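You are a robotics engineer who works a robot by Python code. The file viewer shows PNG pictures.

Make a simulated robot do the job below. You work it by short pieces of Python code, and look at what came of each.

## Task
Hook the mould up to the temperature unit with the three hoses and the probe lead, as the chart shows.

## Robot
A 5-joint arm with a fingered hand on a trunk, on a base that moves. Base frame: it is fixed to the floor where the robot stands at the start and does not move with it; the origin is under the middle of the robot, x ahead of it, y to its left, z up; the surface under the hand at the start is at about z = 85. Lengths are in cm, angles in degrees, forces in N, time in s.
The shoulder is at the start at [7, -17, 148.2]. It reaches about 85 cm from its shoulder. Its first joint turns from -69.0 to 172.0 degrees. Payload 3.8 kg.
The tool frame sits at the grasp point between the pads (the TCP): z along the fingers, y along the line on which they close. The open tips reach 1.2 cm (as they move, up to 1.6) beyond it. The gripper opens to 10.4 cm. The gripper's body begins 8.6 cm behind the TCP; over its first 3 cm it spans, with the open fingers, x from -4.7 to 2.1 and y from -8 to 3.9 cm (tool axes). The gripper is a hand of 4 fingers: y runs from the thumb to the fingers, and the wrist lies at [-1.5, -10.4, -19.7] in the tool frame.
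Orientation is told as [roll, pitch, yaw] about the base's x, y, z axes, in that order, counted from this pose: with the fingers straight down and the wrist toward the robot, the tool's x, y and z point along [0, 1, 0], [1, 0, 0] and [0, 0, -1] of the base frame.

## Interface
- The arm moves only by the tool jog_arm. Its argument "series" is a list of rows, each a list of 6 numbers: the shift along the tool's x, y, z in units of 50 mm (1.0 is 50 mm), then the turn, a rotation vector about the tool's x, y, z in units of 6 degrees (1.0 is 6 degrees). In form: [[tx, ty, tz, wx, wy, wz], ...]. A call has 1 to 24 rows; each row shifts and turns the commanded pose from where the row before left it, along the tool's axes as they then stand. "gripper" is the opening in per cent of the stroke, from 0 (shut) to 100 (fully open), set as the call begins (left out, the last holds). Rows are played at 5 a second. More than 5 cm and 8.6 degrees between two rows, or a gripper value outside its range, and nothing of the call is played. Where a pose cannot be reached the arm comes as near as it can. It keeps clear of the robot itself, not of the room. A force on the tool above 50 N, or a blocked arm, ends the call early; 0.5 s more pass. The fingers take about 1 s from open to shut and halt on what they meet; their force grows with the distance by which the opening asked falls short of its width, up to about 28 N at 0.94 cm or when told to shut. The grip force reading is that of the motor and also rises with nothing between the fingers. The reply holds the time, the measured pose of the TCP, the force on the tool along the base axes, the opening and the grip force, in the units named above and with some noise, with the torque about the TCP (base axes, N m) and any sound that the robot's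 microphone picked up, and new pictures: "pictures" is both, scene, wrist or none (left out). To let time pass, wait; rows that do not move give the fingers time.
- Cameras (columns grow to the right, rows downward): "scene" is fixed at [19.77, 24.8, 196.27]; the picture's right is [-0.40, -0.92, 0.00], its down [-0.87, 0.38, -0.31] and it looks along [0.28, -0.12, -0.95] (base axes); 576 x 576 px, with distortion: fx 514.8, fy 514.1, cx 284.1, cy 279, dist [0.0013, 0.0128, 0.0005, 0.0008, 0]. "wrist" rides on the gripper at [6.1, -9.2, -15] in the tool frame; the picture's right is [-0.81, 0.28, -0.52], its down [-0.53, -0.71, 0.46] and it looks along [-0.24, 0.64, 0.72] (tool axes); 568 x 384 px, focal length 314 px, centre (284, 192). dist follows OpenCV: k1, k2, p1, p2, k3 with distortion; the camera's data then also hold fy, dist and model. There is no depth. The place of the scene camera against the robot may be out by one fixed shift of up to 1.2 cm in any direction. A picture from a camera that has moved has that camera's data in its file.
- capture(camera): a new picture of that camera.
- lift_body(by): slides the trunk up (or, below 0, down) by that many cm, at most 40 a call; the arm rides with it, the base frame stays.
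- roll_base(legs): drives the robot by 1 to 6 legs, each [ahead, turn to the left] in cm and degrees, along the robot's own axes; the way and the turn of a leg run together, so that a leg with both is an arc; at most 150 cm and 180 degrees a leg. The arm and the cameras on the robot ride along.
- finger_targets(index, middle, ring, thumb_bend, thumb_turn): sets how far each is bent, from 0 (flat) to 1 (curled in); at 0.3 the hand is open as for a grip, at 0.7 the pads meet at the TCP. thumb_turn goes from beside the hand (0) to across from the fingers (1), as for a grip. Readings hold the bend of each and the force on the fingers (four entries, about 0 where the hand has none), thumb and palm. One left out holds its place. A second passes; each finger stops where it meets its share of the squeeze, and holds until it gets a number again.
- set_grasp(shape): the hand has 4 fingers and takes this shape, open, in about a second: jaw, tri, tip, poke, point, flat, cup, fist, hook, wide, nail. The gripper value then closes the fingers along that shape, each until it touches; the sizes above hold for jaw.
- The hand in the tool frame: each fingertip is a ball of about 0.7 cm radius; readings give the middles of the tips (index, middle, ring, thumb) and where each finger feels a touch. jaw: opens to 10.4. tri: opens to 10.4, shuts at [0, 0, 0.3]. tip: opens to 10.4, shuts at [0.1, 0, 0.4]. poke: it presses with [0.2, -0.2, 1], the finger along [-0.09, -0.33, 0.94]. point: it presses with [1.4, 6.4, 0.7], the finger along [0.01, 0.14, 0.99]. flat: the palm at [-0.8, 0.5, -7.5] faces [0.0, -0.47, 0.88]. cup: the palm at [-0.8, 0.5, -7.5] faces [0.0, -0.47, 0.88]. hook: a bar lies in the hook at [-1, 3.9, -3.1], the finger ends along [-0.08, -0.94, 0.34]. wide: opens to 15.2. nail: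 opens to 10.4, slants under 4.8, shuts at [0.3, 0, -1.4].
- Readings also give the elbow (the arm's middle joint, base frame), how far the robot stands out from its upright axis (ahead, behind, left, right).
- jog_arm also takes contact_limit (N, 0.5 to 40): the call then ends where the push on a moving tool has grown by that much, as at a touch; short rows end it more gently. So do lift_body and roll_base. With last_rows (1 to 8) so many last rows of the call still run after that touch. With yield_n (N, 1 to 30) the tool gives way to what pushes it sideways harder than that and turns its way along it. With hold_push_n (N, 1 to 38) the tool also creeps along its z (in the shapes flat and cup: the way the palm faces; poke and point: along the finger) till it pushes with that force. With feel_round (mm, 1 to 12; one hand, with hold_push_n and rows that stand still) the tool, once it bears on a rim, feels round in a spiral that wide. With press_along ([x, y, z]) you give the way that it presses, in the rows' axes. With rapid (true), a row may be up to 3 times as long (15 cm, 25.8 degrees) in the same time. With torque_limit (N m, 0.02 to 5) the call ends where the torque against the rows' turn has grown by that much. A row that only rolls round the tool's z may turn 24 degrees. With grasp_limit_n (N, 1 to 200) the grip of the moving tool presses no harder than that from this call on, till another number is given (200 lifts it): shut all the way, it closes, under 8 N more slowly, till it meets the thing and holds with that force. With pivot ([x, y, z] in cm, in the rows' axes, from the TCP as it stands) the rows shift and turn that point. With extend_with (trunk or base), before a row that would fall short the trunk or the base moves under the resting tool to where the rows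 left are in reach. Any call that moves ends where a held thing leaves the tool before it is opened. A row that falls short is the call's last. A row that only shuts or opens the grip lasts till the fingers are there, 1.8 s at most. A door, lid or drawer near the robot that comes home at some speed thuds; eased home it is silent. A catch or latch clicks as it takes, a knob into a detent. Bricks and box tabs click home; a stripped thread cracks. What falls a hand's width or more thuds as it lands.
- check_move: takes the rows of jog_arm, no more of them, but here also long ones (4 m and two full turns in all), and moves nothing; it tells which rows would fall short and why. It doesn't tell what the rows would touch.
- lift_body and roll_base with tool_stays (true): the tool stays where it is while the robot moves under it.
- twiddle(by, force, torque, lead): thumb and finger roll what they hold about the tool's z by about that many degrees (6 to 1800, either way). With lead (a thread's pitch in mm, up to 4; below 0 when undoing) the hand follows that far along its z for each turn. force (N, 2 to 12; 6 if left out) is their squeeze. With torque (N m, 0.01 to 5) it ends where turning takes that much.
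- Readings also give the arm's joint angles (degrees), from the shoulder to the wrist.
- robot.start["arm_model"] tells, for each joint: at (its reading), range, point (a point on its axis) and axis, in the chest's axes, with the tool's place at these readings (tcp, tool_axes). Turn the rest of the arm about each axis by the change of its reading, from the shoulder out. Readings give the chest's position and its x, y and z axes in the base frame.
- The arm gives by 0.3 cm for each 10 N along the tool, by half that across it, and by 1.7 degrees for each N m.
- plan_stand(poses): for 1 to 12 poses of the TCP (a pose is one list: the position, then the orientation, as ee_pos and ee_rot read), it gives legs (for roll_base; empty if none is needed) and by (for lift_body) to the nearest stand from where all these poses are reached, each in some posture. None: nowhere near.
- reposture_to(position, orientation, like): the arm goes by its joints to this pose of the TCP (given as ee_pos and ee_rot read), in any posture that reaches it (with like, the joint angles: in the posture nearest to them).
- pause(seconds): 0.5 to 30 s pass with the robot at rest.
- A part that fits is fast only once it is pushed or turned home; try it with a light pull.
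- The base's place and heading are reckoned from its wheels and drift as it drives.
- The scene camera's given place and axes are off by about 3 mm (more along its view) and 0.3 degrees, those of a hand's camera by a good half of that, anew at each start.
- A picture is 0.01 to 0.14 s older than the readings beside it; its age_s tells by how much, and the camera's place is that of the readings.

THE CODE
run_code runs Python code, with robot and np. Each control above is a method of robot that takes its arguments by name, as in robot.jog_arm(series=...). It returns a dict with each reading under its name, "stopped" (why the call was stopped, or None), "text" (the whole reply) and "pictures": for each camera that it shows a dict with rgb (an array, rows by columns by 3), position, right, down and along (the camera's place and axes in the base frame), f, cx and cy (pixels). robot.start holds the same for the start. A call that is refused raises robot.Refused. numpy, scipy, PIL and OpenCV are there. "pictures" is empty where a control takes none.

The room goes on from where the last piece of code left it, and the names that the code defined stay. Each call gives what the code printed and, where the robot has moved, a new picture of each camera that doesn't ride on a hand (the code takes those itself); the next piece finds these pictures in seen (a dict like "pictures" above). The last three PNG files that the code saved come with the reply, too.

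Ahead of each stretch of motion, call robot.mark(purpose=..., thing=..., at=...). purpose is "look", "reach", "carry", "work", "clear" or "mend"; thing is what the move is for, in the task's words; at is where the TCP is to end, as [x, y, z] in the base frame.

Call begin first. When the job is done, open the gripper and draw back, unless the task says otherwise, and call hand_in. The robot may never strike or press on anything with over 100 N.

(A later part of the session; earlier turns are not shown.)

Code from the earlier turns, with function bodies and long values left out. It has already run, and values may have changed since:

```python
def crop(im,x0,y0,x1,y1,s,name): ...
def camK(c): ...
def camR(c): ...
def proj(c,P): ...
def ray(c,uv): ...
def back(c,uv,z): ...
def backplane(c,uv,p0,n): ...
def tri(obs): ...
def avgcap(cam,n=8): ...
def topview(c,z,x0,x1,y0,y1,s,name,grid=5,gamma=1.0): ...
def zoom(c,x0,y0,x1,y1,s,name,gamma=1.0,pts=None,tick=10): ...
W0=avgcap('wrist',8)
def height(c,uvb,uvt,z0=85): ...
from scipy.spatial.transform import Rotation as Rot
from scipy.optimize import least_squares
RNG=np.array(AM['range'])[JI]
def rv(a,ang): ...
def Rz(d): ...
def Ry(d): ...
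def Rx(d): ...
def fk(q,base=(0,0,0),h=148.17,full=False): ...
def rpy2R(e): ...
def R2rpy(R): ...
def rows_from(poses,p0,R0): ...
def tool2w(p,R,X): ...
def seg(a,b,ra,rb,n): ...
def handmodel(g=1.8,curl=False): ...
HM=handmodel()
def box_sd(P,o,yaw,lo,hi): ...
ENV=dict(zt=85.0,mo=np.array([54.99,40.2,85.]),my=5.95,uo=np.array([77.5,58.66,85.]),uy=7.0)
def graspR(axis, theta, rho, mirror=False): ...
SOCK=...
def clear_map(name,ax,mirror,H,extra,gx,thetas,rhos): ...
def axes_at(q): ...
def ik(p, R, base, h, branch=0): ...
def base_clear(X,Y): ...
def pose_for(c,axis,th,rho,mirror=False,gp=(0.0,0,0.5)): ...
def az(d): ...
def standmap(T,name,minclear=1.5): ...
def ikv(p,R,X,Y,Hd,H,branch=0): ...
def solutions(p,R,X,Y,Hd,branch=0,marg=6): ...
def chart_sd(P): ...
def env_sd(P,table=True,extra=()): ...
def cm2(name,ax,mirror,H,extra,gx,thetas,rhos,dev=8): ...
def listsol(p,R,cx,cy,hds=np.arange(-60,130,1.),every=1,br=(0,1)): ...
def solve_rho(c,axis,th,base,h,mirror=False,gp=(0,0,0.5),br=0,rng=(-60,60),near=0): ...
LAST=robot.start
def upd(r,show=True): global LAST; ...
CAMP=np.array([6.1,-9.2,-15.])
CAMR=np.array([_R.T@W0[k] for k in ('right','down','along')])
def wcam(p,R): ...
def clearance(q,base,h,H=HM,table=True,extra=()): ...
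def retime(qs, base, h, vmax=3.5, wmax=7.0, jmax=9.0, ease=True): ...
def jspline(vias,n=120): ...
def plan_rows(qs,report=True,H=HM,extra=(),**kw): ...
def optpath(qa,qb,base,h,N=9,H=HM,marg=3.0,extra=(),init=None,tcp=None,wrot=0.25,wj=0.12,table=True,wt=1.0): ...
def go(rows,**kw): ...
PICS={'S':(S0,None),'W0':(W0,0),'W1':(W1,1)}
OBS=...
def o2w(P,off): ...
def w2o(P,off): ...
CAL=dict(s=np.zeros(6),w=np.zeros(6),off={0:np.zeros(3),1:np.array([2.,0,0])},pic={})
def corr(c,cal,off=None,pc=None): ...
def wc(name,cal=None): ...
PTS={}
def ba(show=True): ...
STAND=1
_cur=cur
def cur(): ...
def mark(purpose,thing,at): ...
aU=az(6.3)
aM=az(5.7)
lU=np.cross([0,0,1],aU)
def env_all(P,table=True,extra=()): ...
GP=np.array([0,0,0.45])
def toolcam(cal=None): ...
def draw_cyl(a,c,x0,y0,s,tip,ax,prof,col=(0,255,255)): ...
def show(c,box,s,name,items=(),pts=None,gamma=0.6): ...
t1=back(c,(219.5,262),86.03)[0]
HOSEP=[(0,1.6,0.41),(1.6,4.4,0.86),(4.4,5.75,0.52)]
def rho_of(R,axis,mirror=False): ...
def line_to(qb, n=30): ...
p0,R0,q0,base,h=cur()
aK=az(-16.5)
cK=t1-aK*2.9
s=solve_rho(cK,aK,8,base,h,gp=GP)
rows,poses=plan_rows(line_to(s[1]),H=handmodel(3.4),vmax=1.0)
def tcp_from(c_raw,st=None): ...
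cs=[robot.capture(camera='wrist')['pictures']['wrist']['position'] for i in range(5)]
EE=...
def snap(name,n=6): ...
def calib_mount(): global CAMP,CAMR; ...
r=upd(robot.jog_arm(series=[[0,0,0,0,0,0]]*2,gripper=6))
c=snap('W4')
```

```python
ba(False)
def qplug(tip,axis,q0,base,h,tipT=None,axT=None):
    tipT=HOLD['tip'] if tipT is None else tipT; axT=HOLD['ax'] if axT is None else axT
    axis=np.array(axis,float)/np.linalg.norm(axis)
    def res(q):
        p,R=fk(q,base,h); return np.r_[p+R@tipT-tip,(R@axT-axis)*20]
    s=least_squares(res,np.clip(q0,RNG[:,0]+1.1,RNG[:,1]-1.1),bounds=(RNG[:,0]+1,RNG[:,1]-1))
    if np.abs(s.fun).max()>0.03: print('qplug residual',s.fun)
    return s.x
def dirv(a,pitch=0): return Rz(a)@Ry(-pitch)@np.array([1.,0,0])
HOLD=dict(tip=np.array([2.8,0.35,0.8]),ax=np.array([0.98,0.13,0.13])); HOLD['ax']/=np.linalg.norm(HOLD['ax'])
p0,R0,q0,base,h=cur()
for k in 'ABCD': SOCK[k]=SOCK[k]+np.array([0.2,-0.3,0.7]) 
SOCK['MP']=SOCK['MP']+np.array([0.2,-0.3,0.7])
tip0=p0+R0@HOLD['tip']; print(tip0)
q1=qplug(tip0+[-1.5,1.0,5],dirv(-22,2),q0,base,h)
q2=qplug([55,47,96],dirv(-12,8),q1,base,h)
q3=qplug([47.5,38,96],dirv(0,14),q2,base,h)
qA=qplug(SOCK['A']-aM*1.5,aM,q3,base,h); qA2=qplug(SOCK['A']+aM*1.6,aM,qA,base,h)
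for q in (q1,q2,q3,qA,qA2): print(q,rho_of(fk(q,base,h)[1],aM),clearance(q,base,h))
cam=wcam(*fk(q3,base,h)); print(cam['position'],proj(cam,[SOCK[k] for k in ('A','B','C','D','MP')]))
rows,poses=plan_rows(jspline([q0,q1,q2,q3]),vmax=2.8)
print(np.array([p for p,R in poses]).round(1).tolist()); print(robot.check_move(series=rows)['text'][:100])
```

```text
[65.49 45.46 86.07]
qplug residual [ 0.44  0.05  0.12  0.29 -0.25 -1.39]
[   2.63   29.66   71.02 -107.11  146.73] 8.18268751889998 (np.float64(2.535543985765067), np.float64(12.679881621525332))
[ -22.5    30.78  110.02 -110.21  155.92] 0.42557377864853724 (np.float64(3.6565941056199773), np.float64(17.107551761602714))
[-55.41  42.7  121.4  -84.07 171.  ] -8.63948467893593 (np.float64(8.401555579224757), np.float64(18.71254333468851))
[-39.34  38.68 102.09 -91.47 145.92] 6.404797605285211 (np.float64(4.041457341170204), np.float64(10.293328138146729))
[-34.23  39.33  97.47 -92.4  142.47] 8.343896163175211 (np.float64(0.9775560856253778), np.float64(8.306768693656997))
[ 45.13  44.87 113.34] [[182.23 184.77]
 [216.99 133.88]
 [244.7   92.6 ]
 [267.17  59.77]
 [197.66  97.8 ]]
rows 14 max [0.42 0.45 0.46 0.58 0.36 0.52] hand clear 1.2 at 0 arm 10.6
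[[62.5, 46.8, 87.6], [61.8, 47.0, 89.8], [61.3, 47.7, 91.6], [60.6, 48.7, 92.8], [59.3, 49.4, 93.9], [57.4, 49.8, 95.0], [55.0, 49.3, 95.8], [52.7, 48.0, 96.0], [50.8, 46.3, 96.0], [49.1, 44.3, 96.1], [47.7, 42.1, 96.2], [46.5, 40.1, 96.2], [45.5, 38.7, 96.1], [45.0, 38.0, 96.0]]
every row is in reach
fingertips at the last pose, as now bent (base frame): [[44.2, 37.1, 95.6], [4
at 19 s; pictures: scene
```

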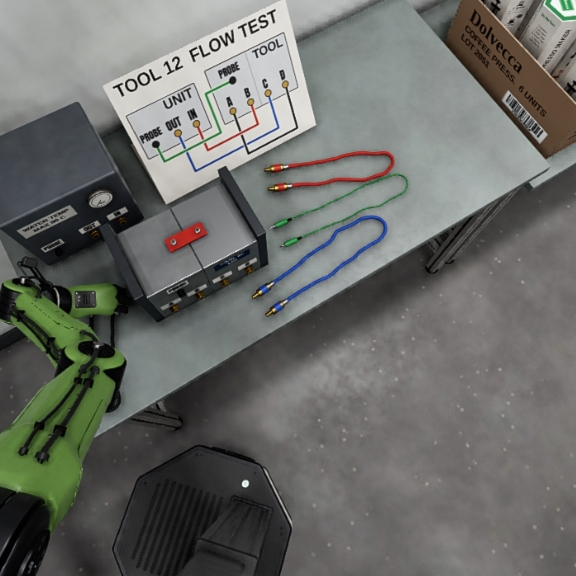

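```python
CMD=None
def plan_rows(qs,report=True,H=HM,extra=(),**kw):
    p0,R0,q0,base,h=cur()
    Q=retime(qs,base,h,**kw); poses=[fk(q,base,h) for q in Q]
    ps,Rs=cmd_pose()
    rows=rows_from(poses,ps,Rs)
    if report:
        cl=np.array([clearance(q,base,h,H,extra=extra) for q in Q]); print('rows',len(rows),'max',np.abs(rows).max(0),'hand clear',cl[:,0].min().round(1),'at',cl[:,0].argmin(),'arm',cl[:,1].min().round(1))
    return rows,poses
def cmd_pose():
    if CMD is None: return cur()[:2]
    off=CAL['off'][STAND]; return o2w(CMD[0],off),Rz(off[2])@CMD[1]
def go(rows,blend=0.35,**kw):
    global CMD
    out=None
    n=int(np.ceil(len(rows)/24)); k=int(np.ceil(len(rows)/n))
    for i in range(0,len(rows),k):
        p,R=CMD if CMD is not None else _cur()[:2]
        out=robot.jog_arm(series=rows[i:i+k],**kw); upd(out)
        for row in rows[i:i+k]:
            p=p+R@np.array(row[:3])*5; R=R@Rot.from_rotvec(np.array(row[3:])*6,degrees=True).as_matrix()
        pm,Rm=_cur()[:2]; w=Rot.from_matrix(R.T@Rm).as_rotvec()
        print('   meas-cmd',pm-p,np.degrees(w))
        if out['stopped'] or np.linalg.norm(pm-p)>1.0: CMD=None
        else: CMD=(p+blend*(pm-p),R@Rot.from_rotvec(blend*w).as_matrix())
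        if out['stopped']: break
    return out
q3=qplug([49,37,95],dirv(2,7),q2,base,h); print(q3,clearance(q3,base,h))
q2=qplug([55,46,95],dirv(-12,6),q1,base,h)
rows,poses=plan_rows(jspline([q0,q1,q2,q3]),vmax=2.6)
mark('carry','black hose, plug to port A',SOCK['A']-aM*1.3)
r=go(rows); print(r['fingertips'],r['finger forces'])
c=snap('W5'); S2=avgcap('scene',6)
zoom(c,100,20,380,300,4,'a.png',0.6,[SOCK[k] for k in ('A','B','C','D','MP')])
```

```text
[-50.24  40.68 117.08 -89.73 162.03] (np.float64(7.7180882016915175), np.float64(16.668806845479253))
rows 14 max [0.39 0.43 0.43 0.38 0.3  0.66] hand clear 1.1 at 0 arm 10.5
t 19.8 stop stopped in row 4: the held thing left the tool; the commanded pose is now the measured one pos [60.47, 47.67, 89.69] rot [8.7, -5.0, -105.5] F [0.2, -0.2, 0.3] gap 0.67 gf 13.5
   q [5.1, 29.2, 64.2, -102.9, 147.0] base [3.69, 57.02, 50.8] chest [3.93, 57.1, 148.22]
   | joints allow a turn about the tool's z of: [0.0, 0.0]
   | stopped in row 4: the held thing left the tool; the commanded pose is now the measured one
   meas-cmd [15.9  10.59 -5.38] [-11.15  -6.83  24.1 ]
[[0.57, 0.74, 0.25], [-1.1, 0.73, 0.2], [-2.67, 1.08, -0.05], [0.1, -0.29, -0.02]] [0.0, 0.0, 0.0, 0.0, 0.0, 0.0]
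at 20 s; pictures: scene, a.png
```

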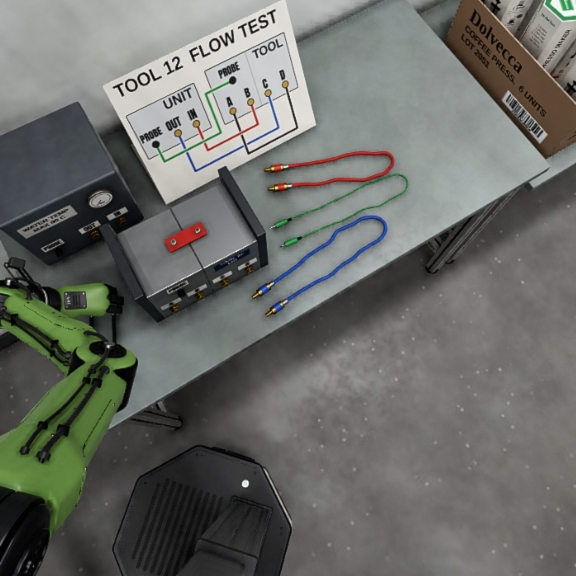

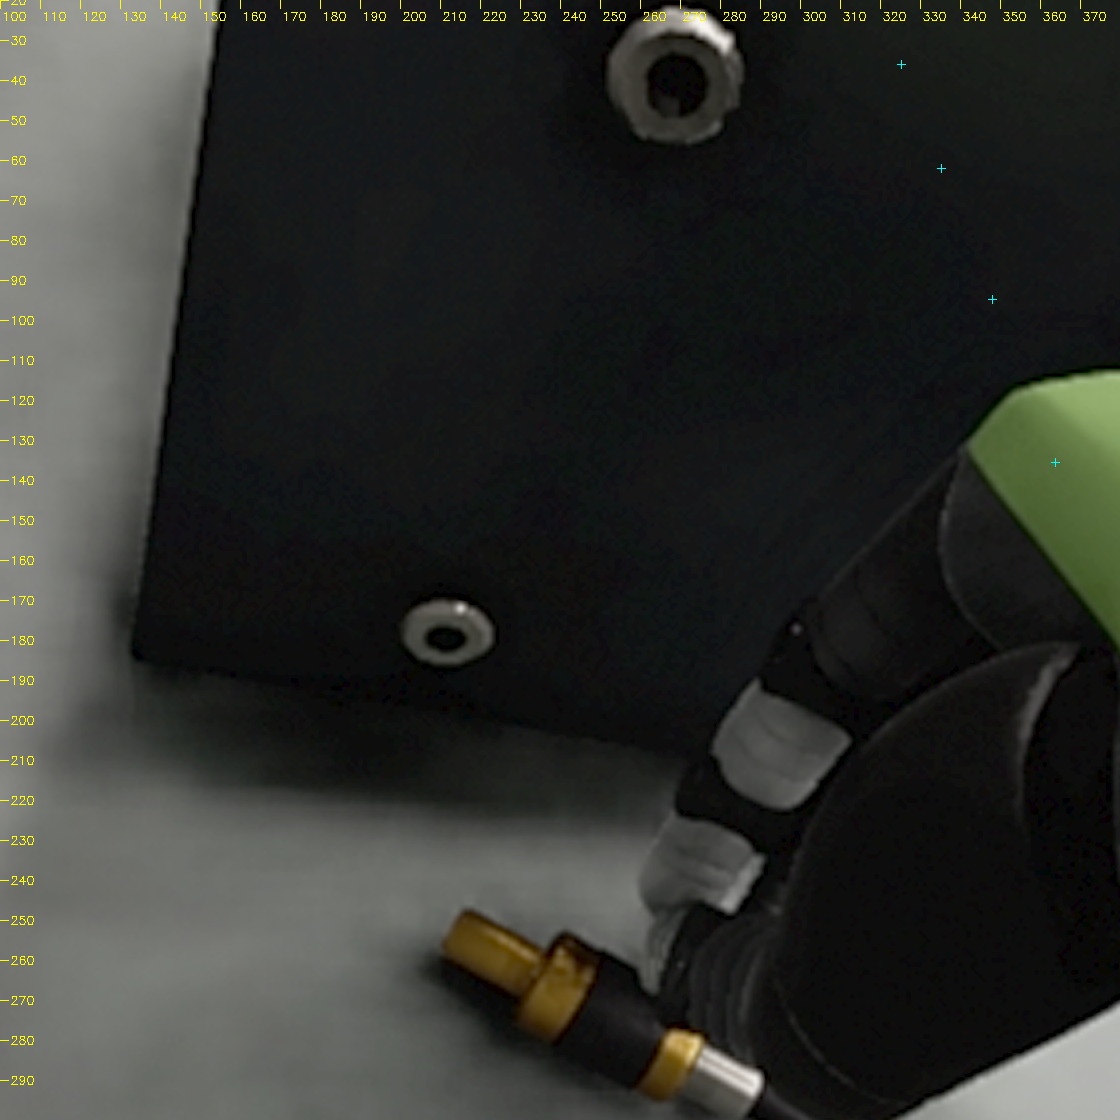

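```python
calib_mount()
OBS['W5']={'Lbb':(133.3,184.5),'bolt':(211.5,179.3)}
zoom(wc('W5'),150,230,320,384,6,'a.png',0.6)
zoom(wc('W5'),0,0,200,200,5,'b.png',0.6,[PTS[k] for k in PTS if k[:2] in ('IN','OU','Lb')])
```

```text
mount [  6.26  -9.07 -15.  ] [0.08 0.07 0.06]
at 20 s; pictures: a.png, b.png
```

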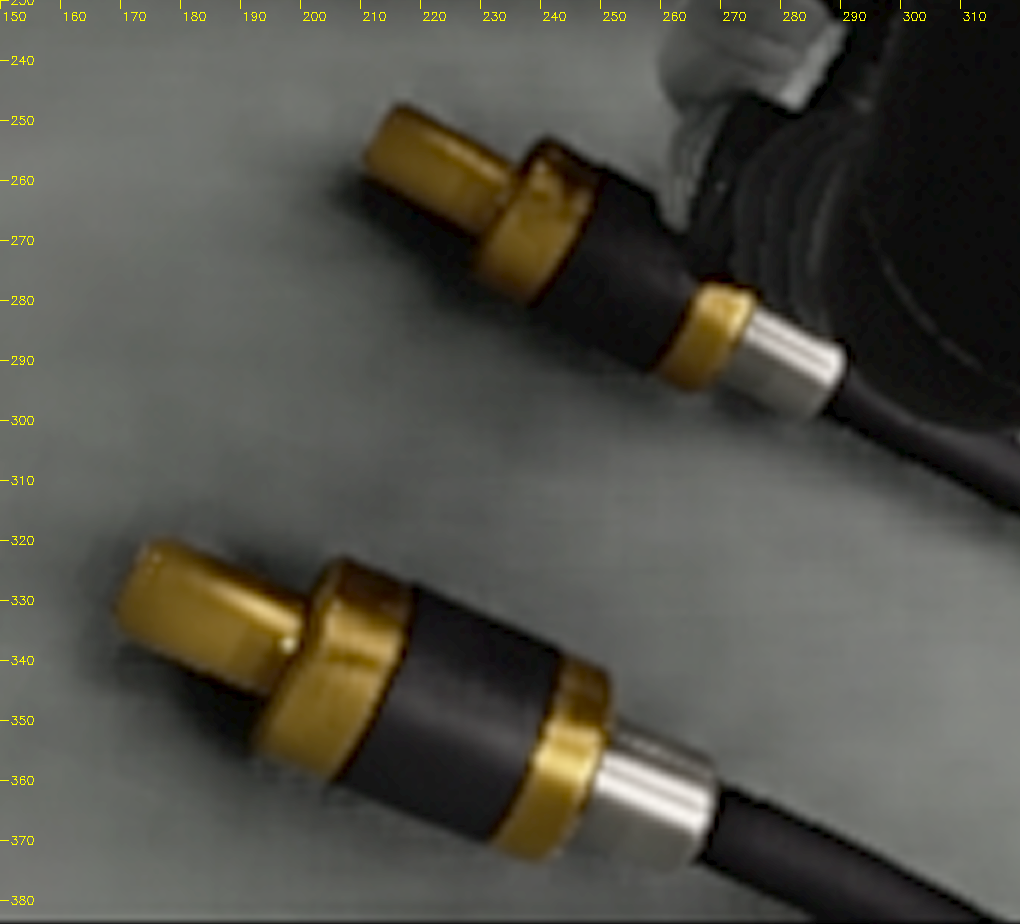

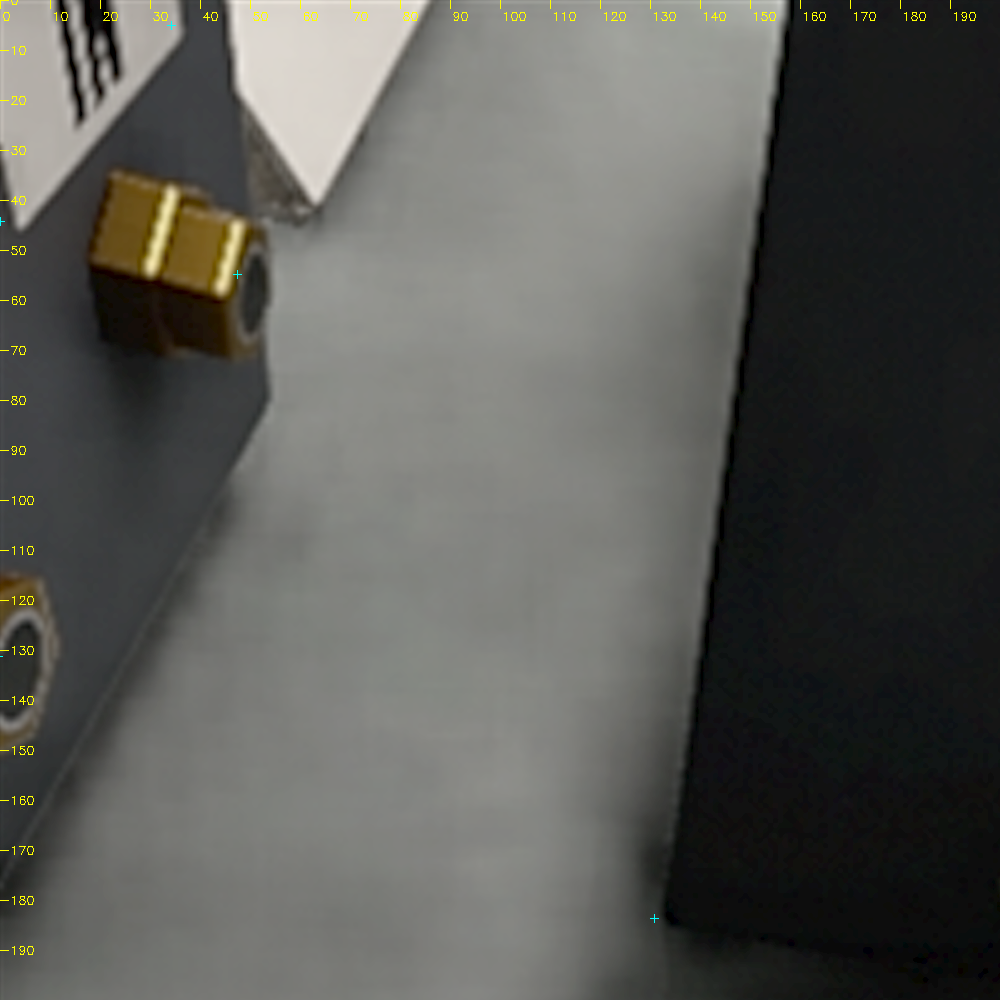

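```python
OBS['W5'].update({'IN':(51,56.3),'OUT':(3.7,133.8),'INbl':(4,46.6),'chl':(63.3,41.3),'K2t':(173.3,326.3),'K2c':(229,349)})
RAW={k:v[0] for k,v in PICS.items()}
def fuse(name):
    c=dict(RAW[name]); p,e=EE[name]; d=wcam(np.array(p),rpy2R(e))
    for k in ('position','right','down','along'): c[k]=(np.array(c[k])+d[k])/2
    PICS[name]=(c,PICS[name][1])
for k in EE: fuse(k)
def snap(name,n=6):
    RAW[name]=avgcap('wrist',n); PICS[name]=(RAW[name],STAND); EE[name]=(LAST['ee_pos'],LAST['ee_rot']); fuse(name); return wc(name)
def calib_mount():
    global CAMP,CAMR
    ps=[];Rs=[]
    for k,(p,e) in EE.items():
        R=rpy2R(e); c=RAW[k]; ps.append(R.T@(c['position']-np.array(p))); Rs.append(camR(c)@R)
    CAMP=np.mean(ps,0); u,s_,vt=np.linalg.svd(np.mean(Rs,0)); CAMR=u@vt; print('mount',CAMP,np.std(ps,0))
    for k in EE: fuse(k)
ba()
for n in ('IN','OUT','UP','K1t','K2t','K2c','Lbb','Lbo','Lbi','Lfo','bolt','chl'): print(n,PTS[n])
c=wc('W5'); pk=back(c,[(213,251.5),(287.3,295)],85.85); aK=pk[0]-pk[1]; print(pk,np.linalg.norm(aK),np.degrees(np.arctan2(aK[1],aK[0]))); aK/=np.linalg.norm(aK)
show(c,(150,230,320,384),6,'a.png',[(pk[0]+aK*0.05,aK,HOSEP)])
p0,R0,q0,base,h=cur(); print(p0)
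for th in (4,8):
    s=solve_rho(pk[0]-aK*2.95,aK,th,base,h,gp=GP); print(s[0],s[1],s[2])
```

```text
scene [ 0.25  0.29  0.89 -0.04 -0.04  0.08] wrist [ 0.23  0.04 -0.23  0.08 -0.06 -0.03] off {0: array([0., 0., 0.]), 1: array([ 1.43, -0.52, -0.71])}
S rms 0.2 {}
W0 rms 0.46 {'chr': [-1.5, 0.6]}
W1 rms 0.23 {}
W2 rms 0.18 {}
W5 rms 0.35 {'K2t': [-0.0, 1.1]}
IN [76.84 38.61 91.38]
OUT [76.11 45.01 91.36]
UP [75.13 53.29 91.52]
K1t [65.22 45.93 86.11]
K2t [66.65 50.84 86.11]
K2c [63.52 51.69 86.35]
Lbb [71.18 41.49 85.34]
Lbo [ 71.33  41.17 103.14]
Lbi [ 71.44  39.52 103.24]
Lfo [ 54.55  39.71 103.31]
bolt [66.31 41.53 88.16]
chl [80.51 28.35 85.59]
[[65.06 45.73 85.85]
 [59.63 47.89 85.85]] 5.8435806813961415 -21.6971284131342
[62.05 47.15 89.69]
6.418133131128241 [ 16.14  27.42  40.52 -94.7  145.84] [62.31 46.87 86.3 ]
4.476549799837211 [ 11.64  27.37  48.05 -94.95 149.76] [62.27 46.87 86.29]
at 20 s; pictures: a.png
```

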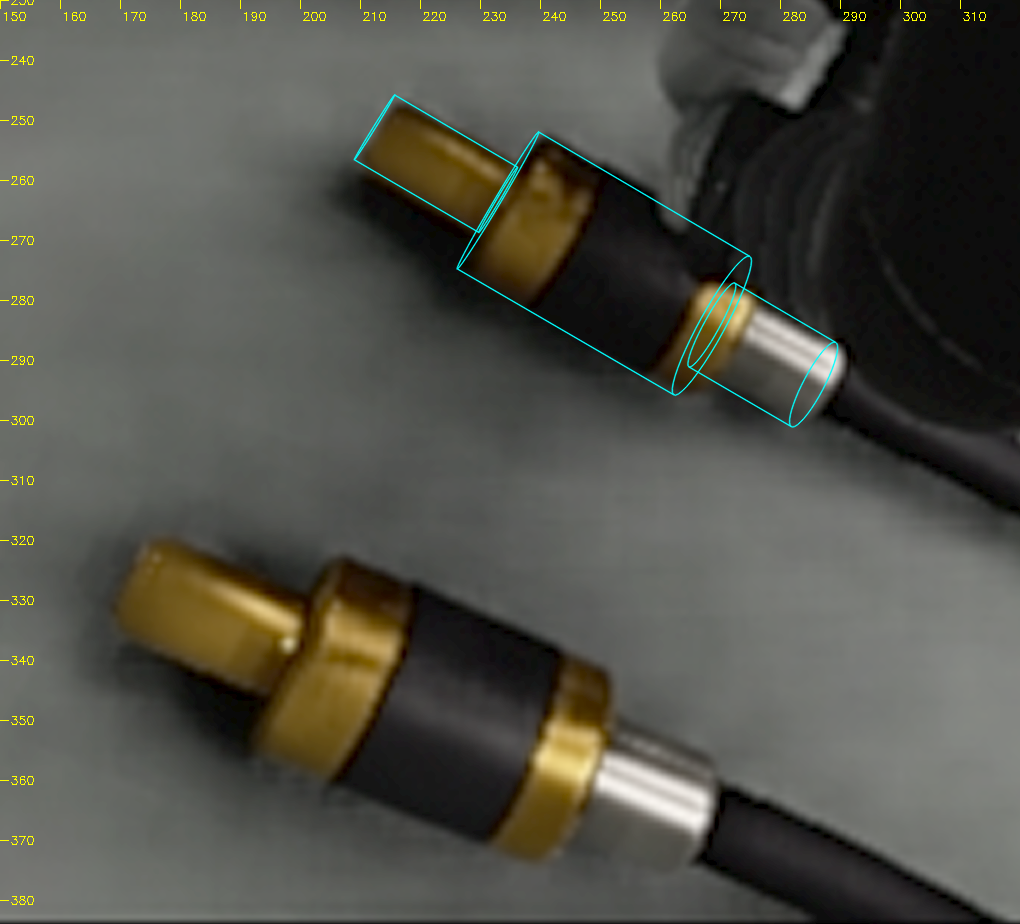

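```python
cK=pk[0]-aK*3.0; cK[2]=85.55
s=solve_rho(cK,aK,6,base,h,gp=GP); s1=solve_rho(cK+[0,0,2.9],aK,6,base,h,gp=GP); print(s[0],s[2])
mark('mend','black hose, first plug',s[2])
rows,poses=plan_rows(jspline([q0,s1[1],s[1]]),H=handmodel(3.2),vmax=0.6)
r=go(rows,gripper=31,contact_limit=3); print(cur()[0],r['finger forces'],r['fingertips'],r.get('touch'))
c=snap('W6'); show(c,(190,170,330,330),6,'a.png',[(pk[0],aK,HOSEP)])
```

```text
5.273803950953644 [62.24 46.89 86.  ]
rows 10 max [0.06 0.06 0.1  0.24 0.24 0.43] hand clear -0.5 at 9 arm 8.6
t 22.4 stop stopped in row 10: the force on the tool changed by as much as was asked; the commanded pose now lies on the row's line, as far along as the tool got pos [60.73, 47.44, 86.48] rot [5.9, -5.7, -111.2] F [-0.2, 0.4, 3.9] gap 3.2 gf 0.0
   q [14.1, 27.4, 44.4, -95.5, 147.9] base [3.69, 57.02, 50.8] chest [3.69, 57.13, 148.15]
   | touch: [-, -, -, [-0.51, -2.46, 1.02]]
   | joints allow a turn about the tool's z of: [0.0, 0.0]
   | stopped in row 10: the force on the tool changed by as much as was asked; the commanded pose now lies on the row's line, as far along as the tool got
   meas-cmd [0.06 0.03 0.48] [-0.45 -0.12  0.16]
[62.31 46.91 86.48] [0.0, 0.0, 0.0, 0.1, 3.3, 0.0] [[0.61, 2.25, 0.45], [-1.02, 2.3, 0.37], [-2.69, 2.33, -0.08], [0.01, -2.27, 0.28]] [None, None, None, [-0.51, -2.46, 1.02]]
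at 22 s; pictures: scene, a.png
```

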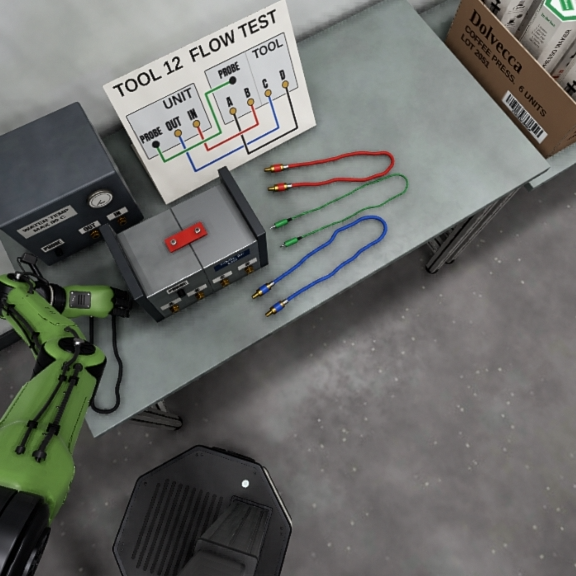

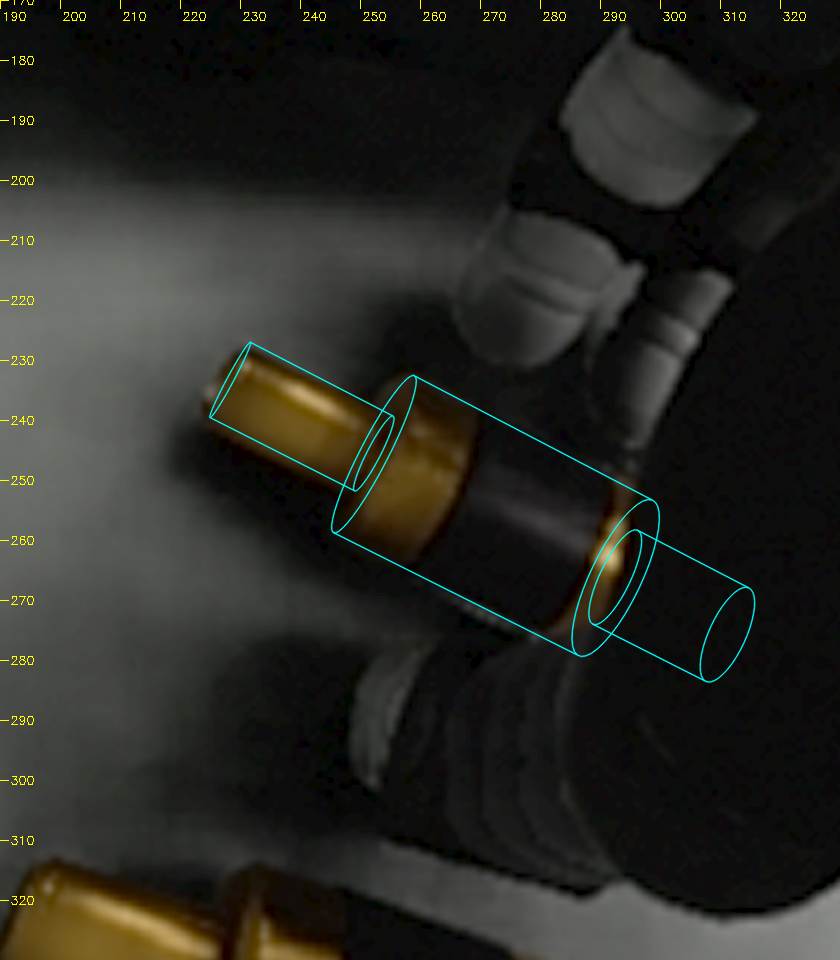

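```python
p0,R0,q0,base,h=cur(); ZT=85.2; ENV['zt']=ZT
ENV.update(mo=np.r_[PTS['Lfo'][:2],ZT],my=5.4,uo=np.r_[(PTS['UP']+aU*1.35+lU*4.4)[:2],ZT])
s1=solve_rho(cK+[0,0.3,2.3],aK,6,base,h,gp=GP); s2=solve_rho(cK+[0.8,2.4,4.0],aK,6,base,h,gp=GP); print(clearance(s2[1],base,h,handmodel(10.4)))
rows,poses=plan_rows(jspline([q0,s1[1],s2[1]]),H=handmodel(3.2),vmax=1.8)
r=go(rows)
r=upd(robot.set_grasp(shape='nail')); print(r['fingertips'],r['bend'])
c=snap('W7'); zoom(c,150,100,400,384,4,'a.png',0.5)
```

```text
(np.float64(0.9964003250686603), np.float64(8.472997314923054))
rows 5 max [0.03 0.19 0.25 0.13 0.02 0.04] hand clear 0.4 at 0 arm 8.5
t 23.8 stop None pos [61.25, 49.85, 89.93] rot [5.9, -6.0, -110.8] F [-0.3, -0.2, -0.1] gap 3.2 gf 0.1
   q [13.8, 27.8, 53.6, -104.5, 147.2] base [3.69, 57.02, 50.8] chest [3.7, 57.16, 148.15]
   | joints allow a turn about the tool's z of: [0.0, 0.0]
   meas-cmd [-0.19  0.02 -0.07] [-0.03 -0.08 -0.19]
t 24.7 stop None pos [61.26, 49.85, 89.91] rot [5.9, -6.0, -110.8] F [0.0, -0.3, 0.1] gap 10.4 gf 0.0
   q [13.8, 27.8, 53.6, -104.4, 147.2] base [3.69, 57.02, 50.8] chest [3.71, 57.15, 148.15]
[[-0.01, 5.77, 0.17], [-0.91, -0.24, -4.33], [-2.44, -0.62, -5.28], [0.02, -5.97, 0.19]] [0.3, 0.91, 0.94, 0.33, 0.98]
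at 25 s; pictures: scene, a.png
```

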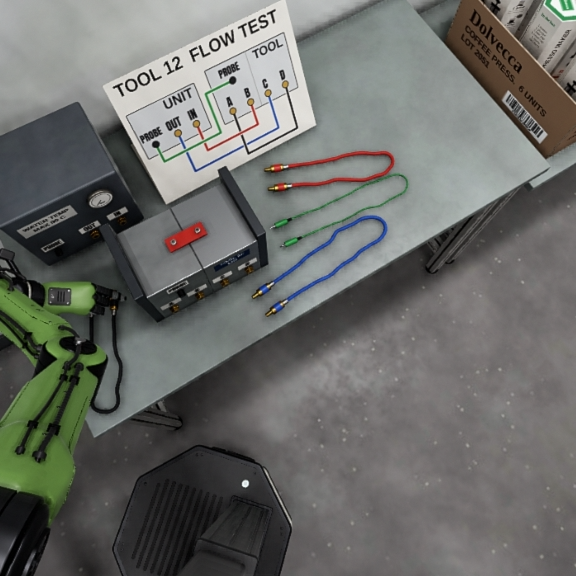

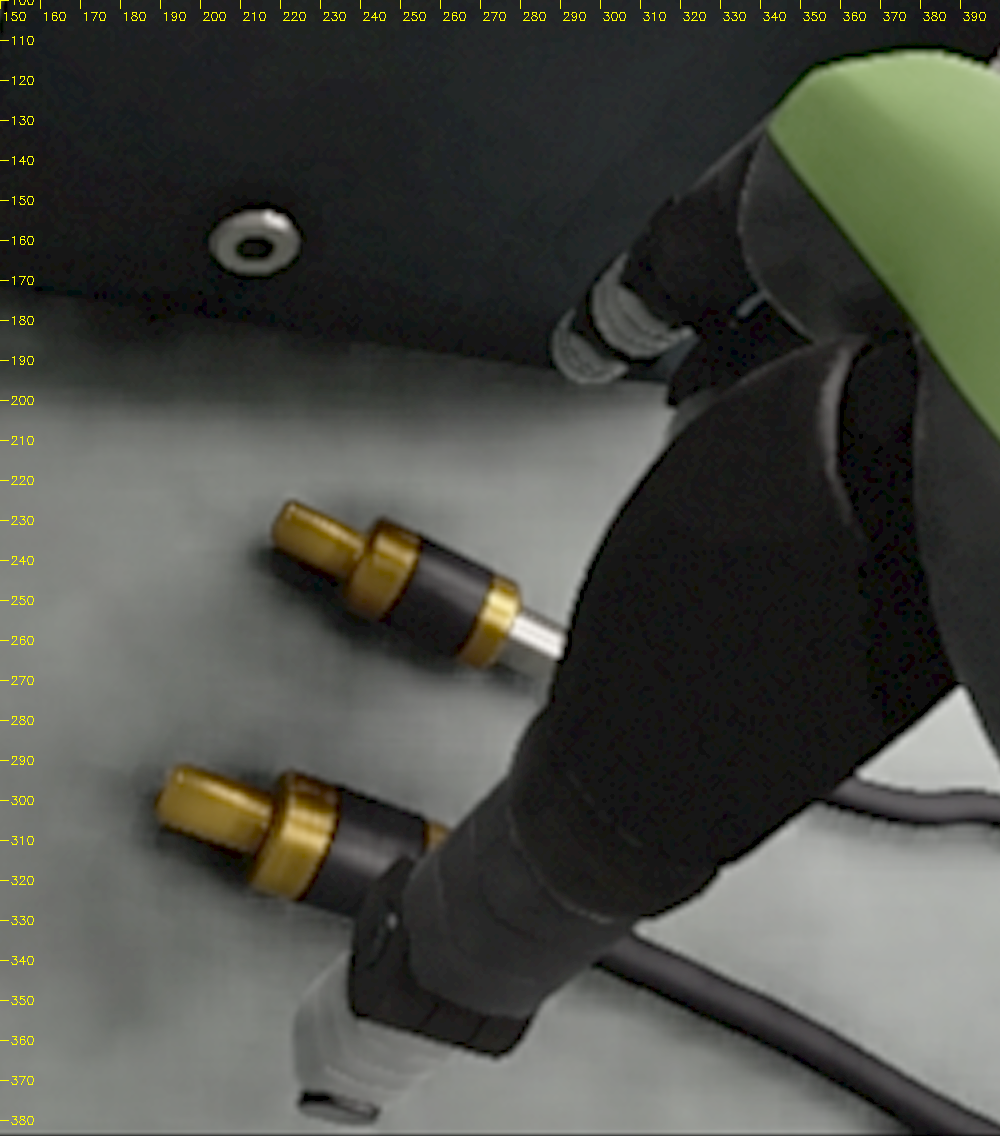

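```python
p0,R0,q0,base,h=cur()
cK=pk[0]-aK*3.15; cK[2]=86.06
s1=solve_rho(cK+[0,0,2.2],aK,8,base,h,gp=(0,0,0)); print(s1[0],s1[2])
s0=solve_rho(cK+[0.4,1.3,3.6],aK,7,base,h,gp=(0,0,0))
rows,poses=plan_rows(jspline([q0,s0[1],s1[1]]),H=handmodel(3,True),vmax=1.0)
r=go(rows,gripper=27); print(cur()[0],r['fingertips'],r['bend'])
c=snap('W8'); p0,R0,q0,base,h=cur(); show(c,(190,160,350,330),6,'a.png',[(pk[0],aK,HOSEP)],tool2w(p0,R0,r['fingertips']),0.45)
S3=avgcap('scene',6); zoom(S3,50,260,150,340,10,'b.png',0.5)
```

```text
6.22158453587505 [62.13 46.89 88.26]
rows 5 max [0.02 0.16 0.14 0.06 0.11 0.02] hand clear 1.7 at 4 arm 8.8
t 26.2 stop None pos [60.37, 47.47, 88.18] rot [7.5, -6.5, -111.1] F [-0.7, -0.1, -0.1] gap 3.22 gf 2.8
   q [10.5, 28.1, 53.0, -100.6, 149.2] base [3.69, 57.02, 50.8] chest [3.72, 57.15, 148.15]
   | joints allow a turn about the tool's z of: [0.0, 0.0]
   meas-cmd [-0.19  0.06 -0.08] [-0.3  -0.51  0.07]
[61.95 46.95 88.18] [[0.24, 2.12, -1.46], [-0.91, -0.29, -4.74], [-2.45, -0.7, -5.51], [0.2, -2.5, -1.48]] [0.71, 0.93, 0.95, 0.47, 1.0]
at 26 s; pictures: scene, a.png, b.png
```

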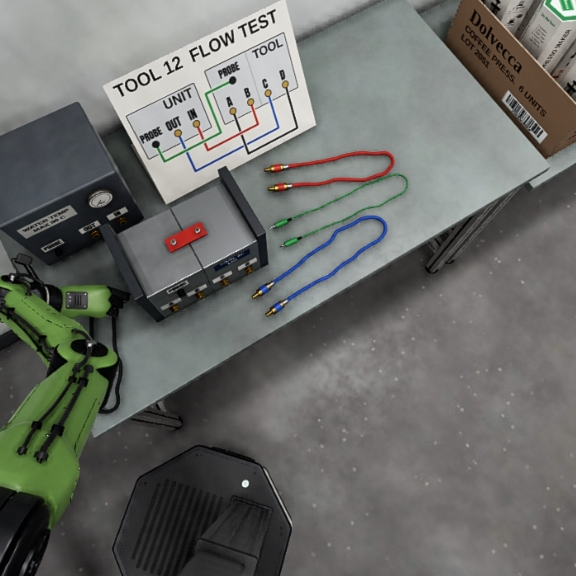

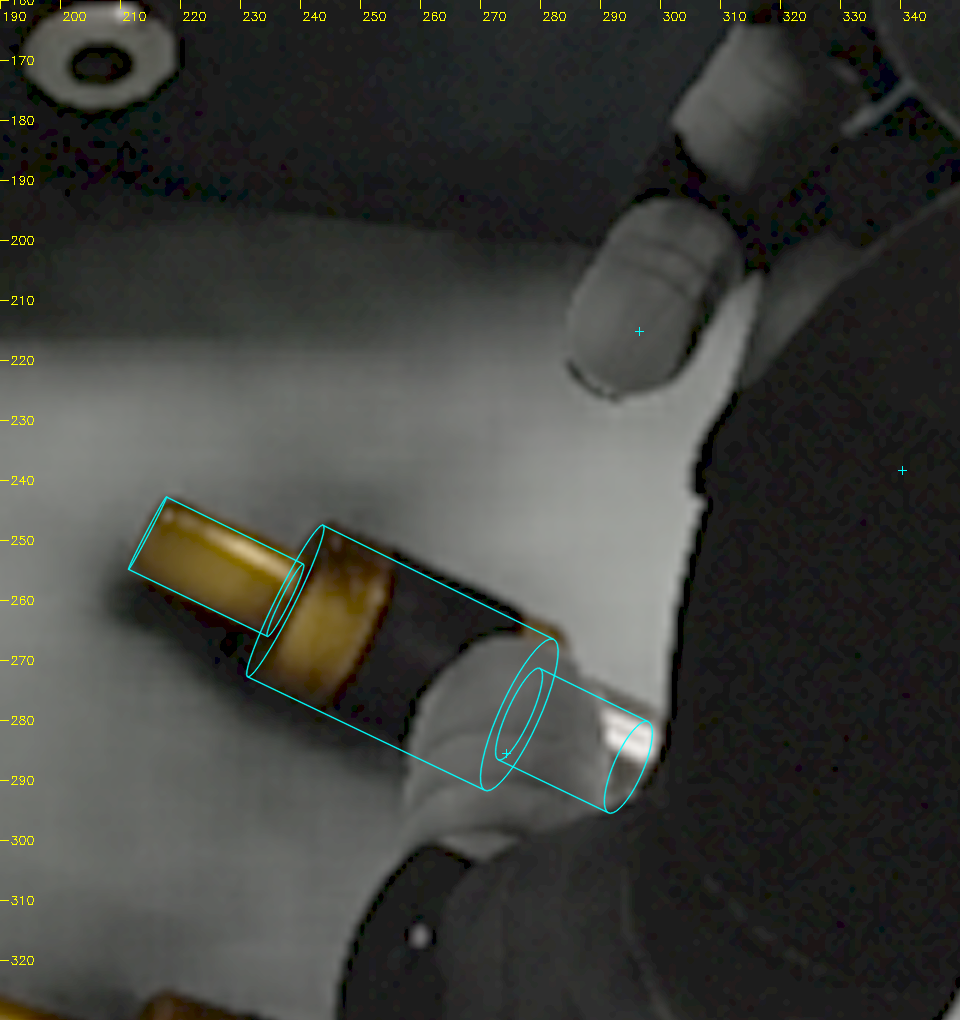

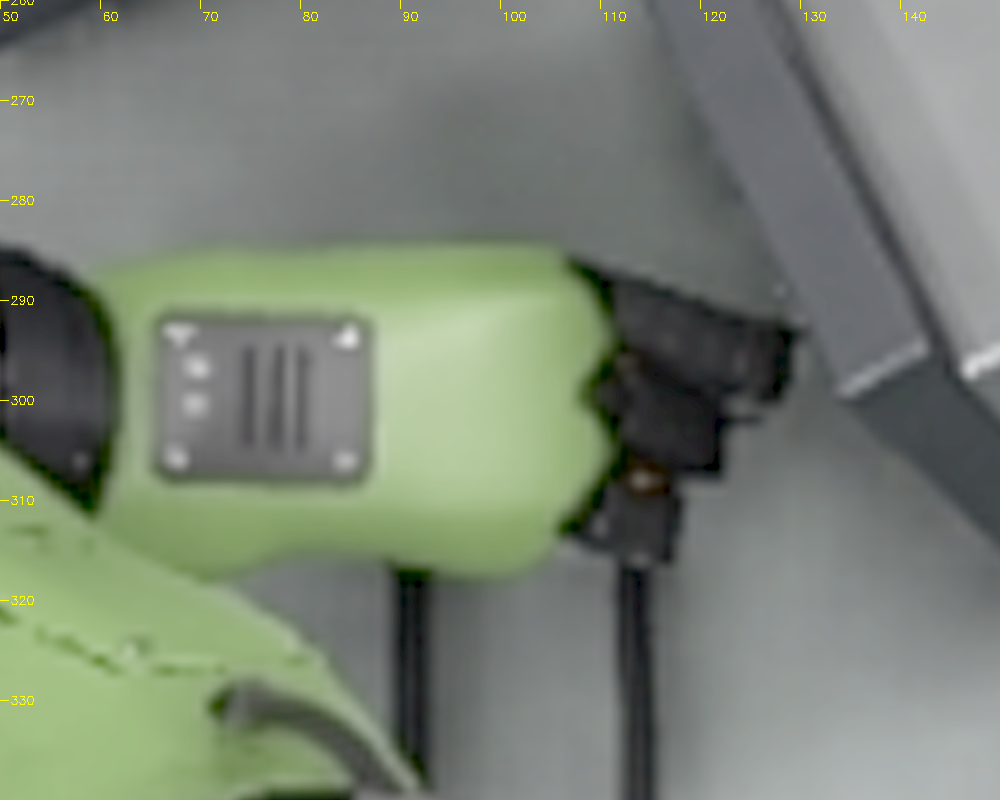

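```python
def nailmodel(g=1.6):
    S=[]; y=g/2+0.7
    S+=seg((0.25,y-0.15,-1.47),(0.35,y+1.4,-2.5),.7,.75,3)+seg((0.35,y+1.4,-2.5),(0.7,y+2.5,-4.4),.75,.9,3)+seg((0.7,y+2.5,-4.4),(1.1,2.6,-7.2),.9,1.2,4)
    for xt,xb in ((-0.9,-1.2),(-2.45,-3.4)):
        S+=seg((xt,-0.4,-5.0),(xt,1.2,-3.5),.7,.75,3)+seg((xt,1.2,-3.5),((xt+xb)/2,3.1,-4.0),.75,.9,3)+seg(((xt+xb)/2,3.1,-4.0),(xb,2.6,-7.2),.9,1.2,3)
    S+=seg((0.2,-y-0.2,-1.47),(0.3,-y-2.0,-2.7),.78,1.0,3)+seg((0.3,-y-2.0,-2.7),(0.4,-y-1.5,-5.3),1.0,1.5,3)+seg((0.4,-y-1.5,-5.3),(0.5,-1.6,-7.5),1.5,1.8,3)
    for x in (0.2,-1.3,-2.8): S+=seg((x,1.9,-7.6),(x,-4.8,-12.2),1.9,2.0,6)
    S+=seg((-1.5,-6.6,-14.6),(-1.5,-10.4,-19.7),3.6,4.0,3)
    S+=seg((6.25,-9.6,-15.5),(1.5,-9,-17),1.8,1.0,4)
    return np.array(S)
NM=nailmodel(); NMo=nailmodel(3.2)
GPN=np.array([0.22,-0.19,-1.6])
pk8=back(wc('W8'),[(214.3,248.5),(295.5,287)],86.06); aK=pk8[0]-pk8[1]; print(pk8,np.linalg.norm(aK)); aK/=np.linalg.norm(aK)
cK=pk8[0]-aK*3.2; cK[2]=85.8
for th in (8,12,14):
    s=solve_rho(cK,aK,th,base,h,gp=GPN); print(th,s[0],s[1],s[2],clearance(s[1],base,h,NMo,table=False))
s=solve_rho(cK,aK,12,base,h,gp=GPN)
rows,poses=plan_rows(line_to(s[1]),H=NMo,vmax=0.6)
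r=go(rows,contact_limit=3); print(cur()[0],r['finger forces'],r['fingertips'],r.get('touch'))
c=snap('W9'); p0,R0,q0,base,h=cur(); show(c,(190,160,350,330),6,'a.png',[(pk8[0],aK,HOSEP)],tool2w(p0,R0,r['fingertips']),0.45); print(tool2w(p0,R0,r['fingertips']))
```

```text
[[65.13 45.83 86.06]
 [59.77 47.89 86.06]] 5.746422071085872
8 2.5273681202432194 [ 12.67  26.72  42.67 -88.61 149.62] [62.05 46.73 84.19] (np.float64(1.2292805672631042), np.float64(9.863814410486832))
12 -0.13687130719404914 [  8.48  26.79  49.3  -87.81 153.75] [62.19 46.76 84.19] (np.float64(1.194717330740771), np.float64(11.002719686659379))
14 -1.7221971196477723 [  6.48  26.86  52.28 -87.02 155.92] [62.25 46.78 84.19] (np.float64(1.1704715778497228), np.float64(10.700523792971438))
rows 9 max [0.03 0.01 0.11 0.15 0.1  0.01] hand clear -0.3 at 8 arm 9.6
t 28.1 stop stopped in row 7: the force on the tool changed by as much as was asked; the commanded pose now lies on the row's line, as far along as the tool got pos [60.57, 47.58, 85.8] rot [10.9, -2.0, -110.7] F [-0.2, 0.0, 1.6] gap 2.85 gf 0.1
   q [8.9, 27.2, 51.8, -92.9, 152.7] base [3.69, 57.02, 50.8] chest [3.66, 57.14, 148.15]
   | touch: [-, -, -, [-0.24, -4.69, -1.23]]
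   | joints allow a turn about the tool's z of: [0.0, 0.0]
   | stopped in row 7: the force on the tool changed by as much as was asked; the commanded pose now lies on the row's line, as far along as the tool got
   meas-cmd [-0.04  0.3   1.61] [-2.18 -1.1  -0.05]
[62.15 47.06 85.8 ] [0.1, 0.0, 0.2, 0.1, 1.3, 0.0] [[0.24, 2.12, -1.46], [-0.91, -0.29, -4.74], [-2.46, -0.72, -5.65], [0.28, -2.18, -1.54]] [None, None, None, [-0.24, -4.69, -1.23]]
[[61.36 45.15 87.35]
 [60.65 48.12 90.27]
 [59.24 49.16 90.85]
 [62.95 49.14 87.29]]
at 28 s; pictures: scene, a.png
```

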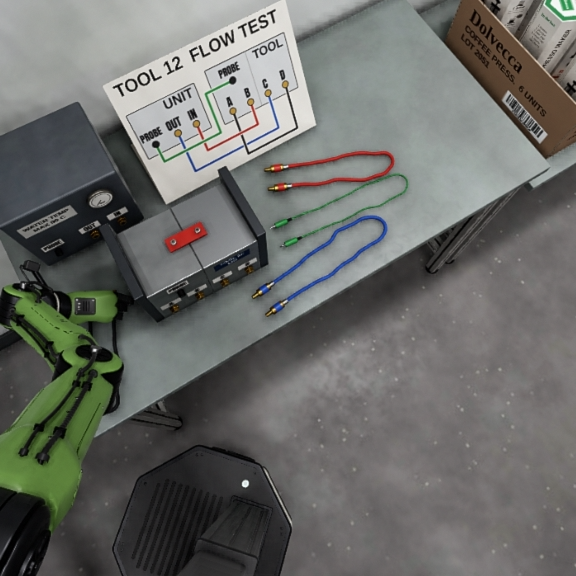

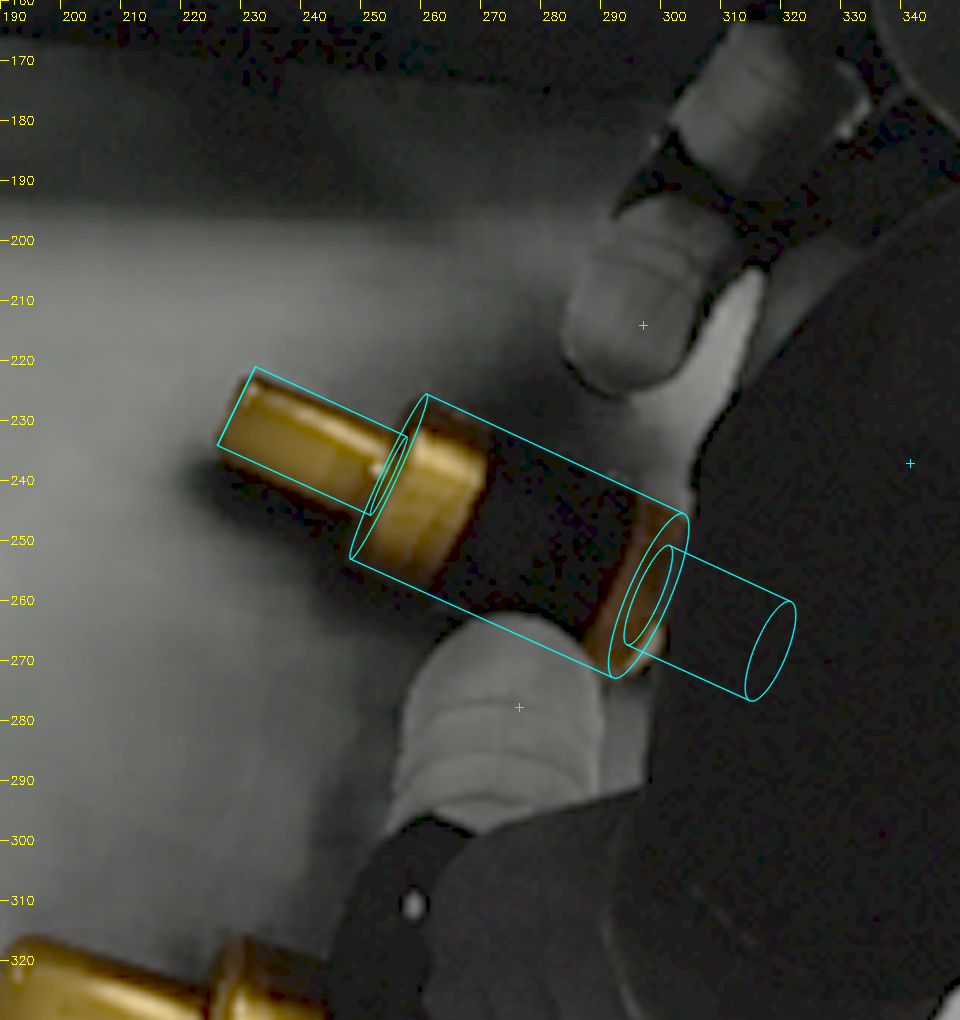

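```python
def nailmodel(g=1.6):
    S=[]; y=g/2+0.7
    S+=seg((0.25,y-0.15,-1.47),(0.35,y+1.4,-2.4),.7,.75,3)+seg((0.35,y+1.4,-2.4),(0.7,y+2.5,-4.4),.75,.9,3)+seg((0.7,y+2.5,-4.4),(1.1,2.6,-7.2),.9,1.2,4)
    for xt,xb in ((-0.9,-1.2),(-2.45,-3.4)):
        S+=seg((xt,-0.4,-5.0),(xt,1.2,-3.5),.7,.75,3)+seg((xt,1.2,-3.5),((xt+xb)/2,3.1,-4.0),.75,.9,3)+seg(((xt+xb)/2,3.1,-4.0),(xb,2.6,-7.2),.9,1.2,3)
    S+=seg((0.2,-y-0.2,-1.5),(0.25,-y-2.3,-2.2),.78,1.0,3)+seg((0.25,-y-2.3,-2.2),(0.4,-y-1.5,-5.3),1.0,1.5,3)+seg((0.4,-y-1.5,-5.3),(0.5,-1.6,-7.5),1.5,1.8,3)
    for x in (0.2,-1.3,-2.8): S+=seg((x,1.9,-7.6),(x,-4.8,-12.2),1.9,2.0,6)
    S+=seg((-1.5,-6.6,-14.6),(-1.5,-10.4,-19.7),3.6,4.0,3)
    S+=seg((6.25,-9.6,-15.5),(1.5,-9,-17),1.8,1.0,4)
    return np.array(S)
NM=nailmodel(); NMo=nailmodel(2.6)
p0,R0,q0,base,h=cur()
a2=az(-16.3); t2=np.r_[PTS['K2t'][:2],86.06]+a2*0.08; c2=t2-a2*3.1
for th in (4,6,8,10):
    s=solve_rho(c2,a2,th,base,h,gp=GPN); print(th,s[0],s[1])
sa=solve_rho(cK+[0,0.6,3.0],aK,9,base,h,gp=GPN); sb=solve_rho(c2+[-0.3,-1.0,3.0],a2,7,base,h,gp=GPN); sc=solve_rho(c2+[0,0,2.0],a2,6,base,h,gp=GPN); print(sa[0],sb[0],sc[0])
mark('mend','black hose, left plug',s[2])
rows,poses=plan_rows(jspline([q0,sa[1],sb[1],sc[1]]),H=NMo,vmax=1.5)
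r=go(rows,gripper=23); print(cur()[0],r['fingertips'])
c=snap('W10'); p0,R0,q0,base,h=cur(); show(c,(190,160,350,330),6,'a.png',[(pk8[0],aK,HOSEP),(t2,a2,HOSEP)],tool2w(p0,R0,r['fingertips']),0.45); print(tool2w(p0,R0,r['fingertips']))
```

```text
4 -1.4074981393292925 [ 18.55  25.2   38.57 -86.45 143.16]
6 -2.3833132622194833 [ 16.32  25.2   42.3  -86.47 145.09]
8 -3.5251571359366736 [ 14.22  25.23  45.71 -86.19 147.06]
10 -4.822883540432032 [ 12.2   25.27  48.85 -85.63 149.07]
4.1636647226469465 0.6255673705923952 -0.6685202773374914
rows 7 max [0.04 0.27 0.19 0.27 0.24 0.32] hand clear 1.7 at 0 arm 9.6
t 30.1 stop None pos [61.95, 51.94, 86.33] rot [6.1, 0.6, -105.1] F [0.2, 0.2, 0.2] gap 2.32 gf 0.0
   q [13.7, 26.0, 50.0, -92.9, 144.9] base [3.69, 57.02, 50.8] chest [3.7, 57.13, 148.15]
   | joints allow a turn about the tool's z of: [0.0, 0.0]
   meas-cmd [-0.07 -0.14 -0.12] [-0.02  0.1  -0.5 ]
[63.59 51.4  86.33] [[0.2, 1.92, -1.42], [-0.85, -0.46, -4.72], [-2.46, -0.66, -5.52], [0.19, -1.97, -1.49]]
[[63.11 49.52 87.74]
 [62.4  52.16 90.94]
 [60.83 52.81 91.56]
 [64.15 53.27 87.85]]
at 30 s; pictures: scene, a.png
```

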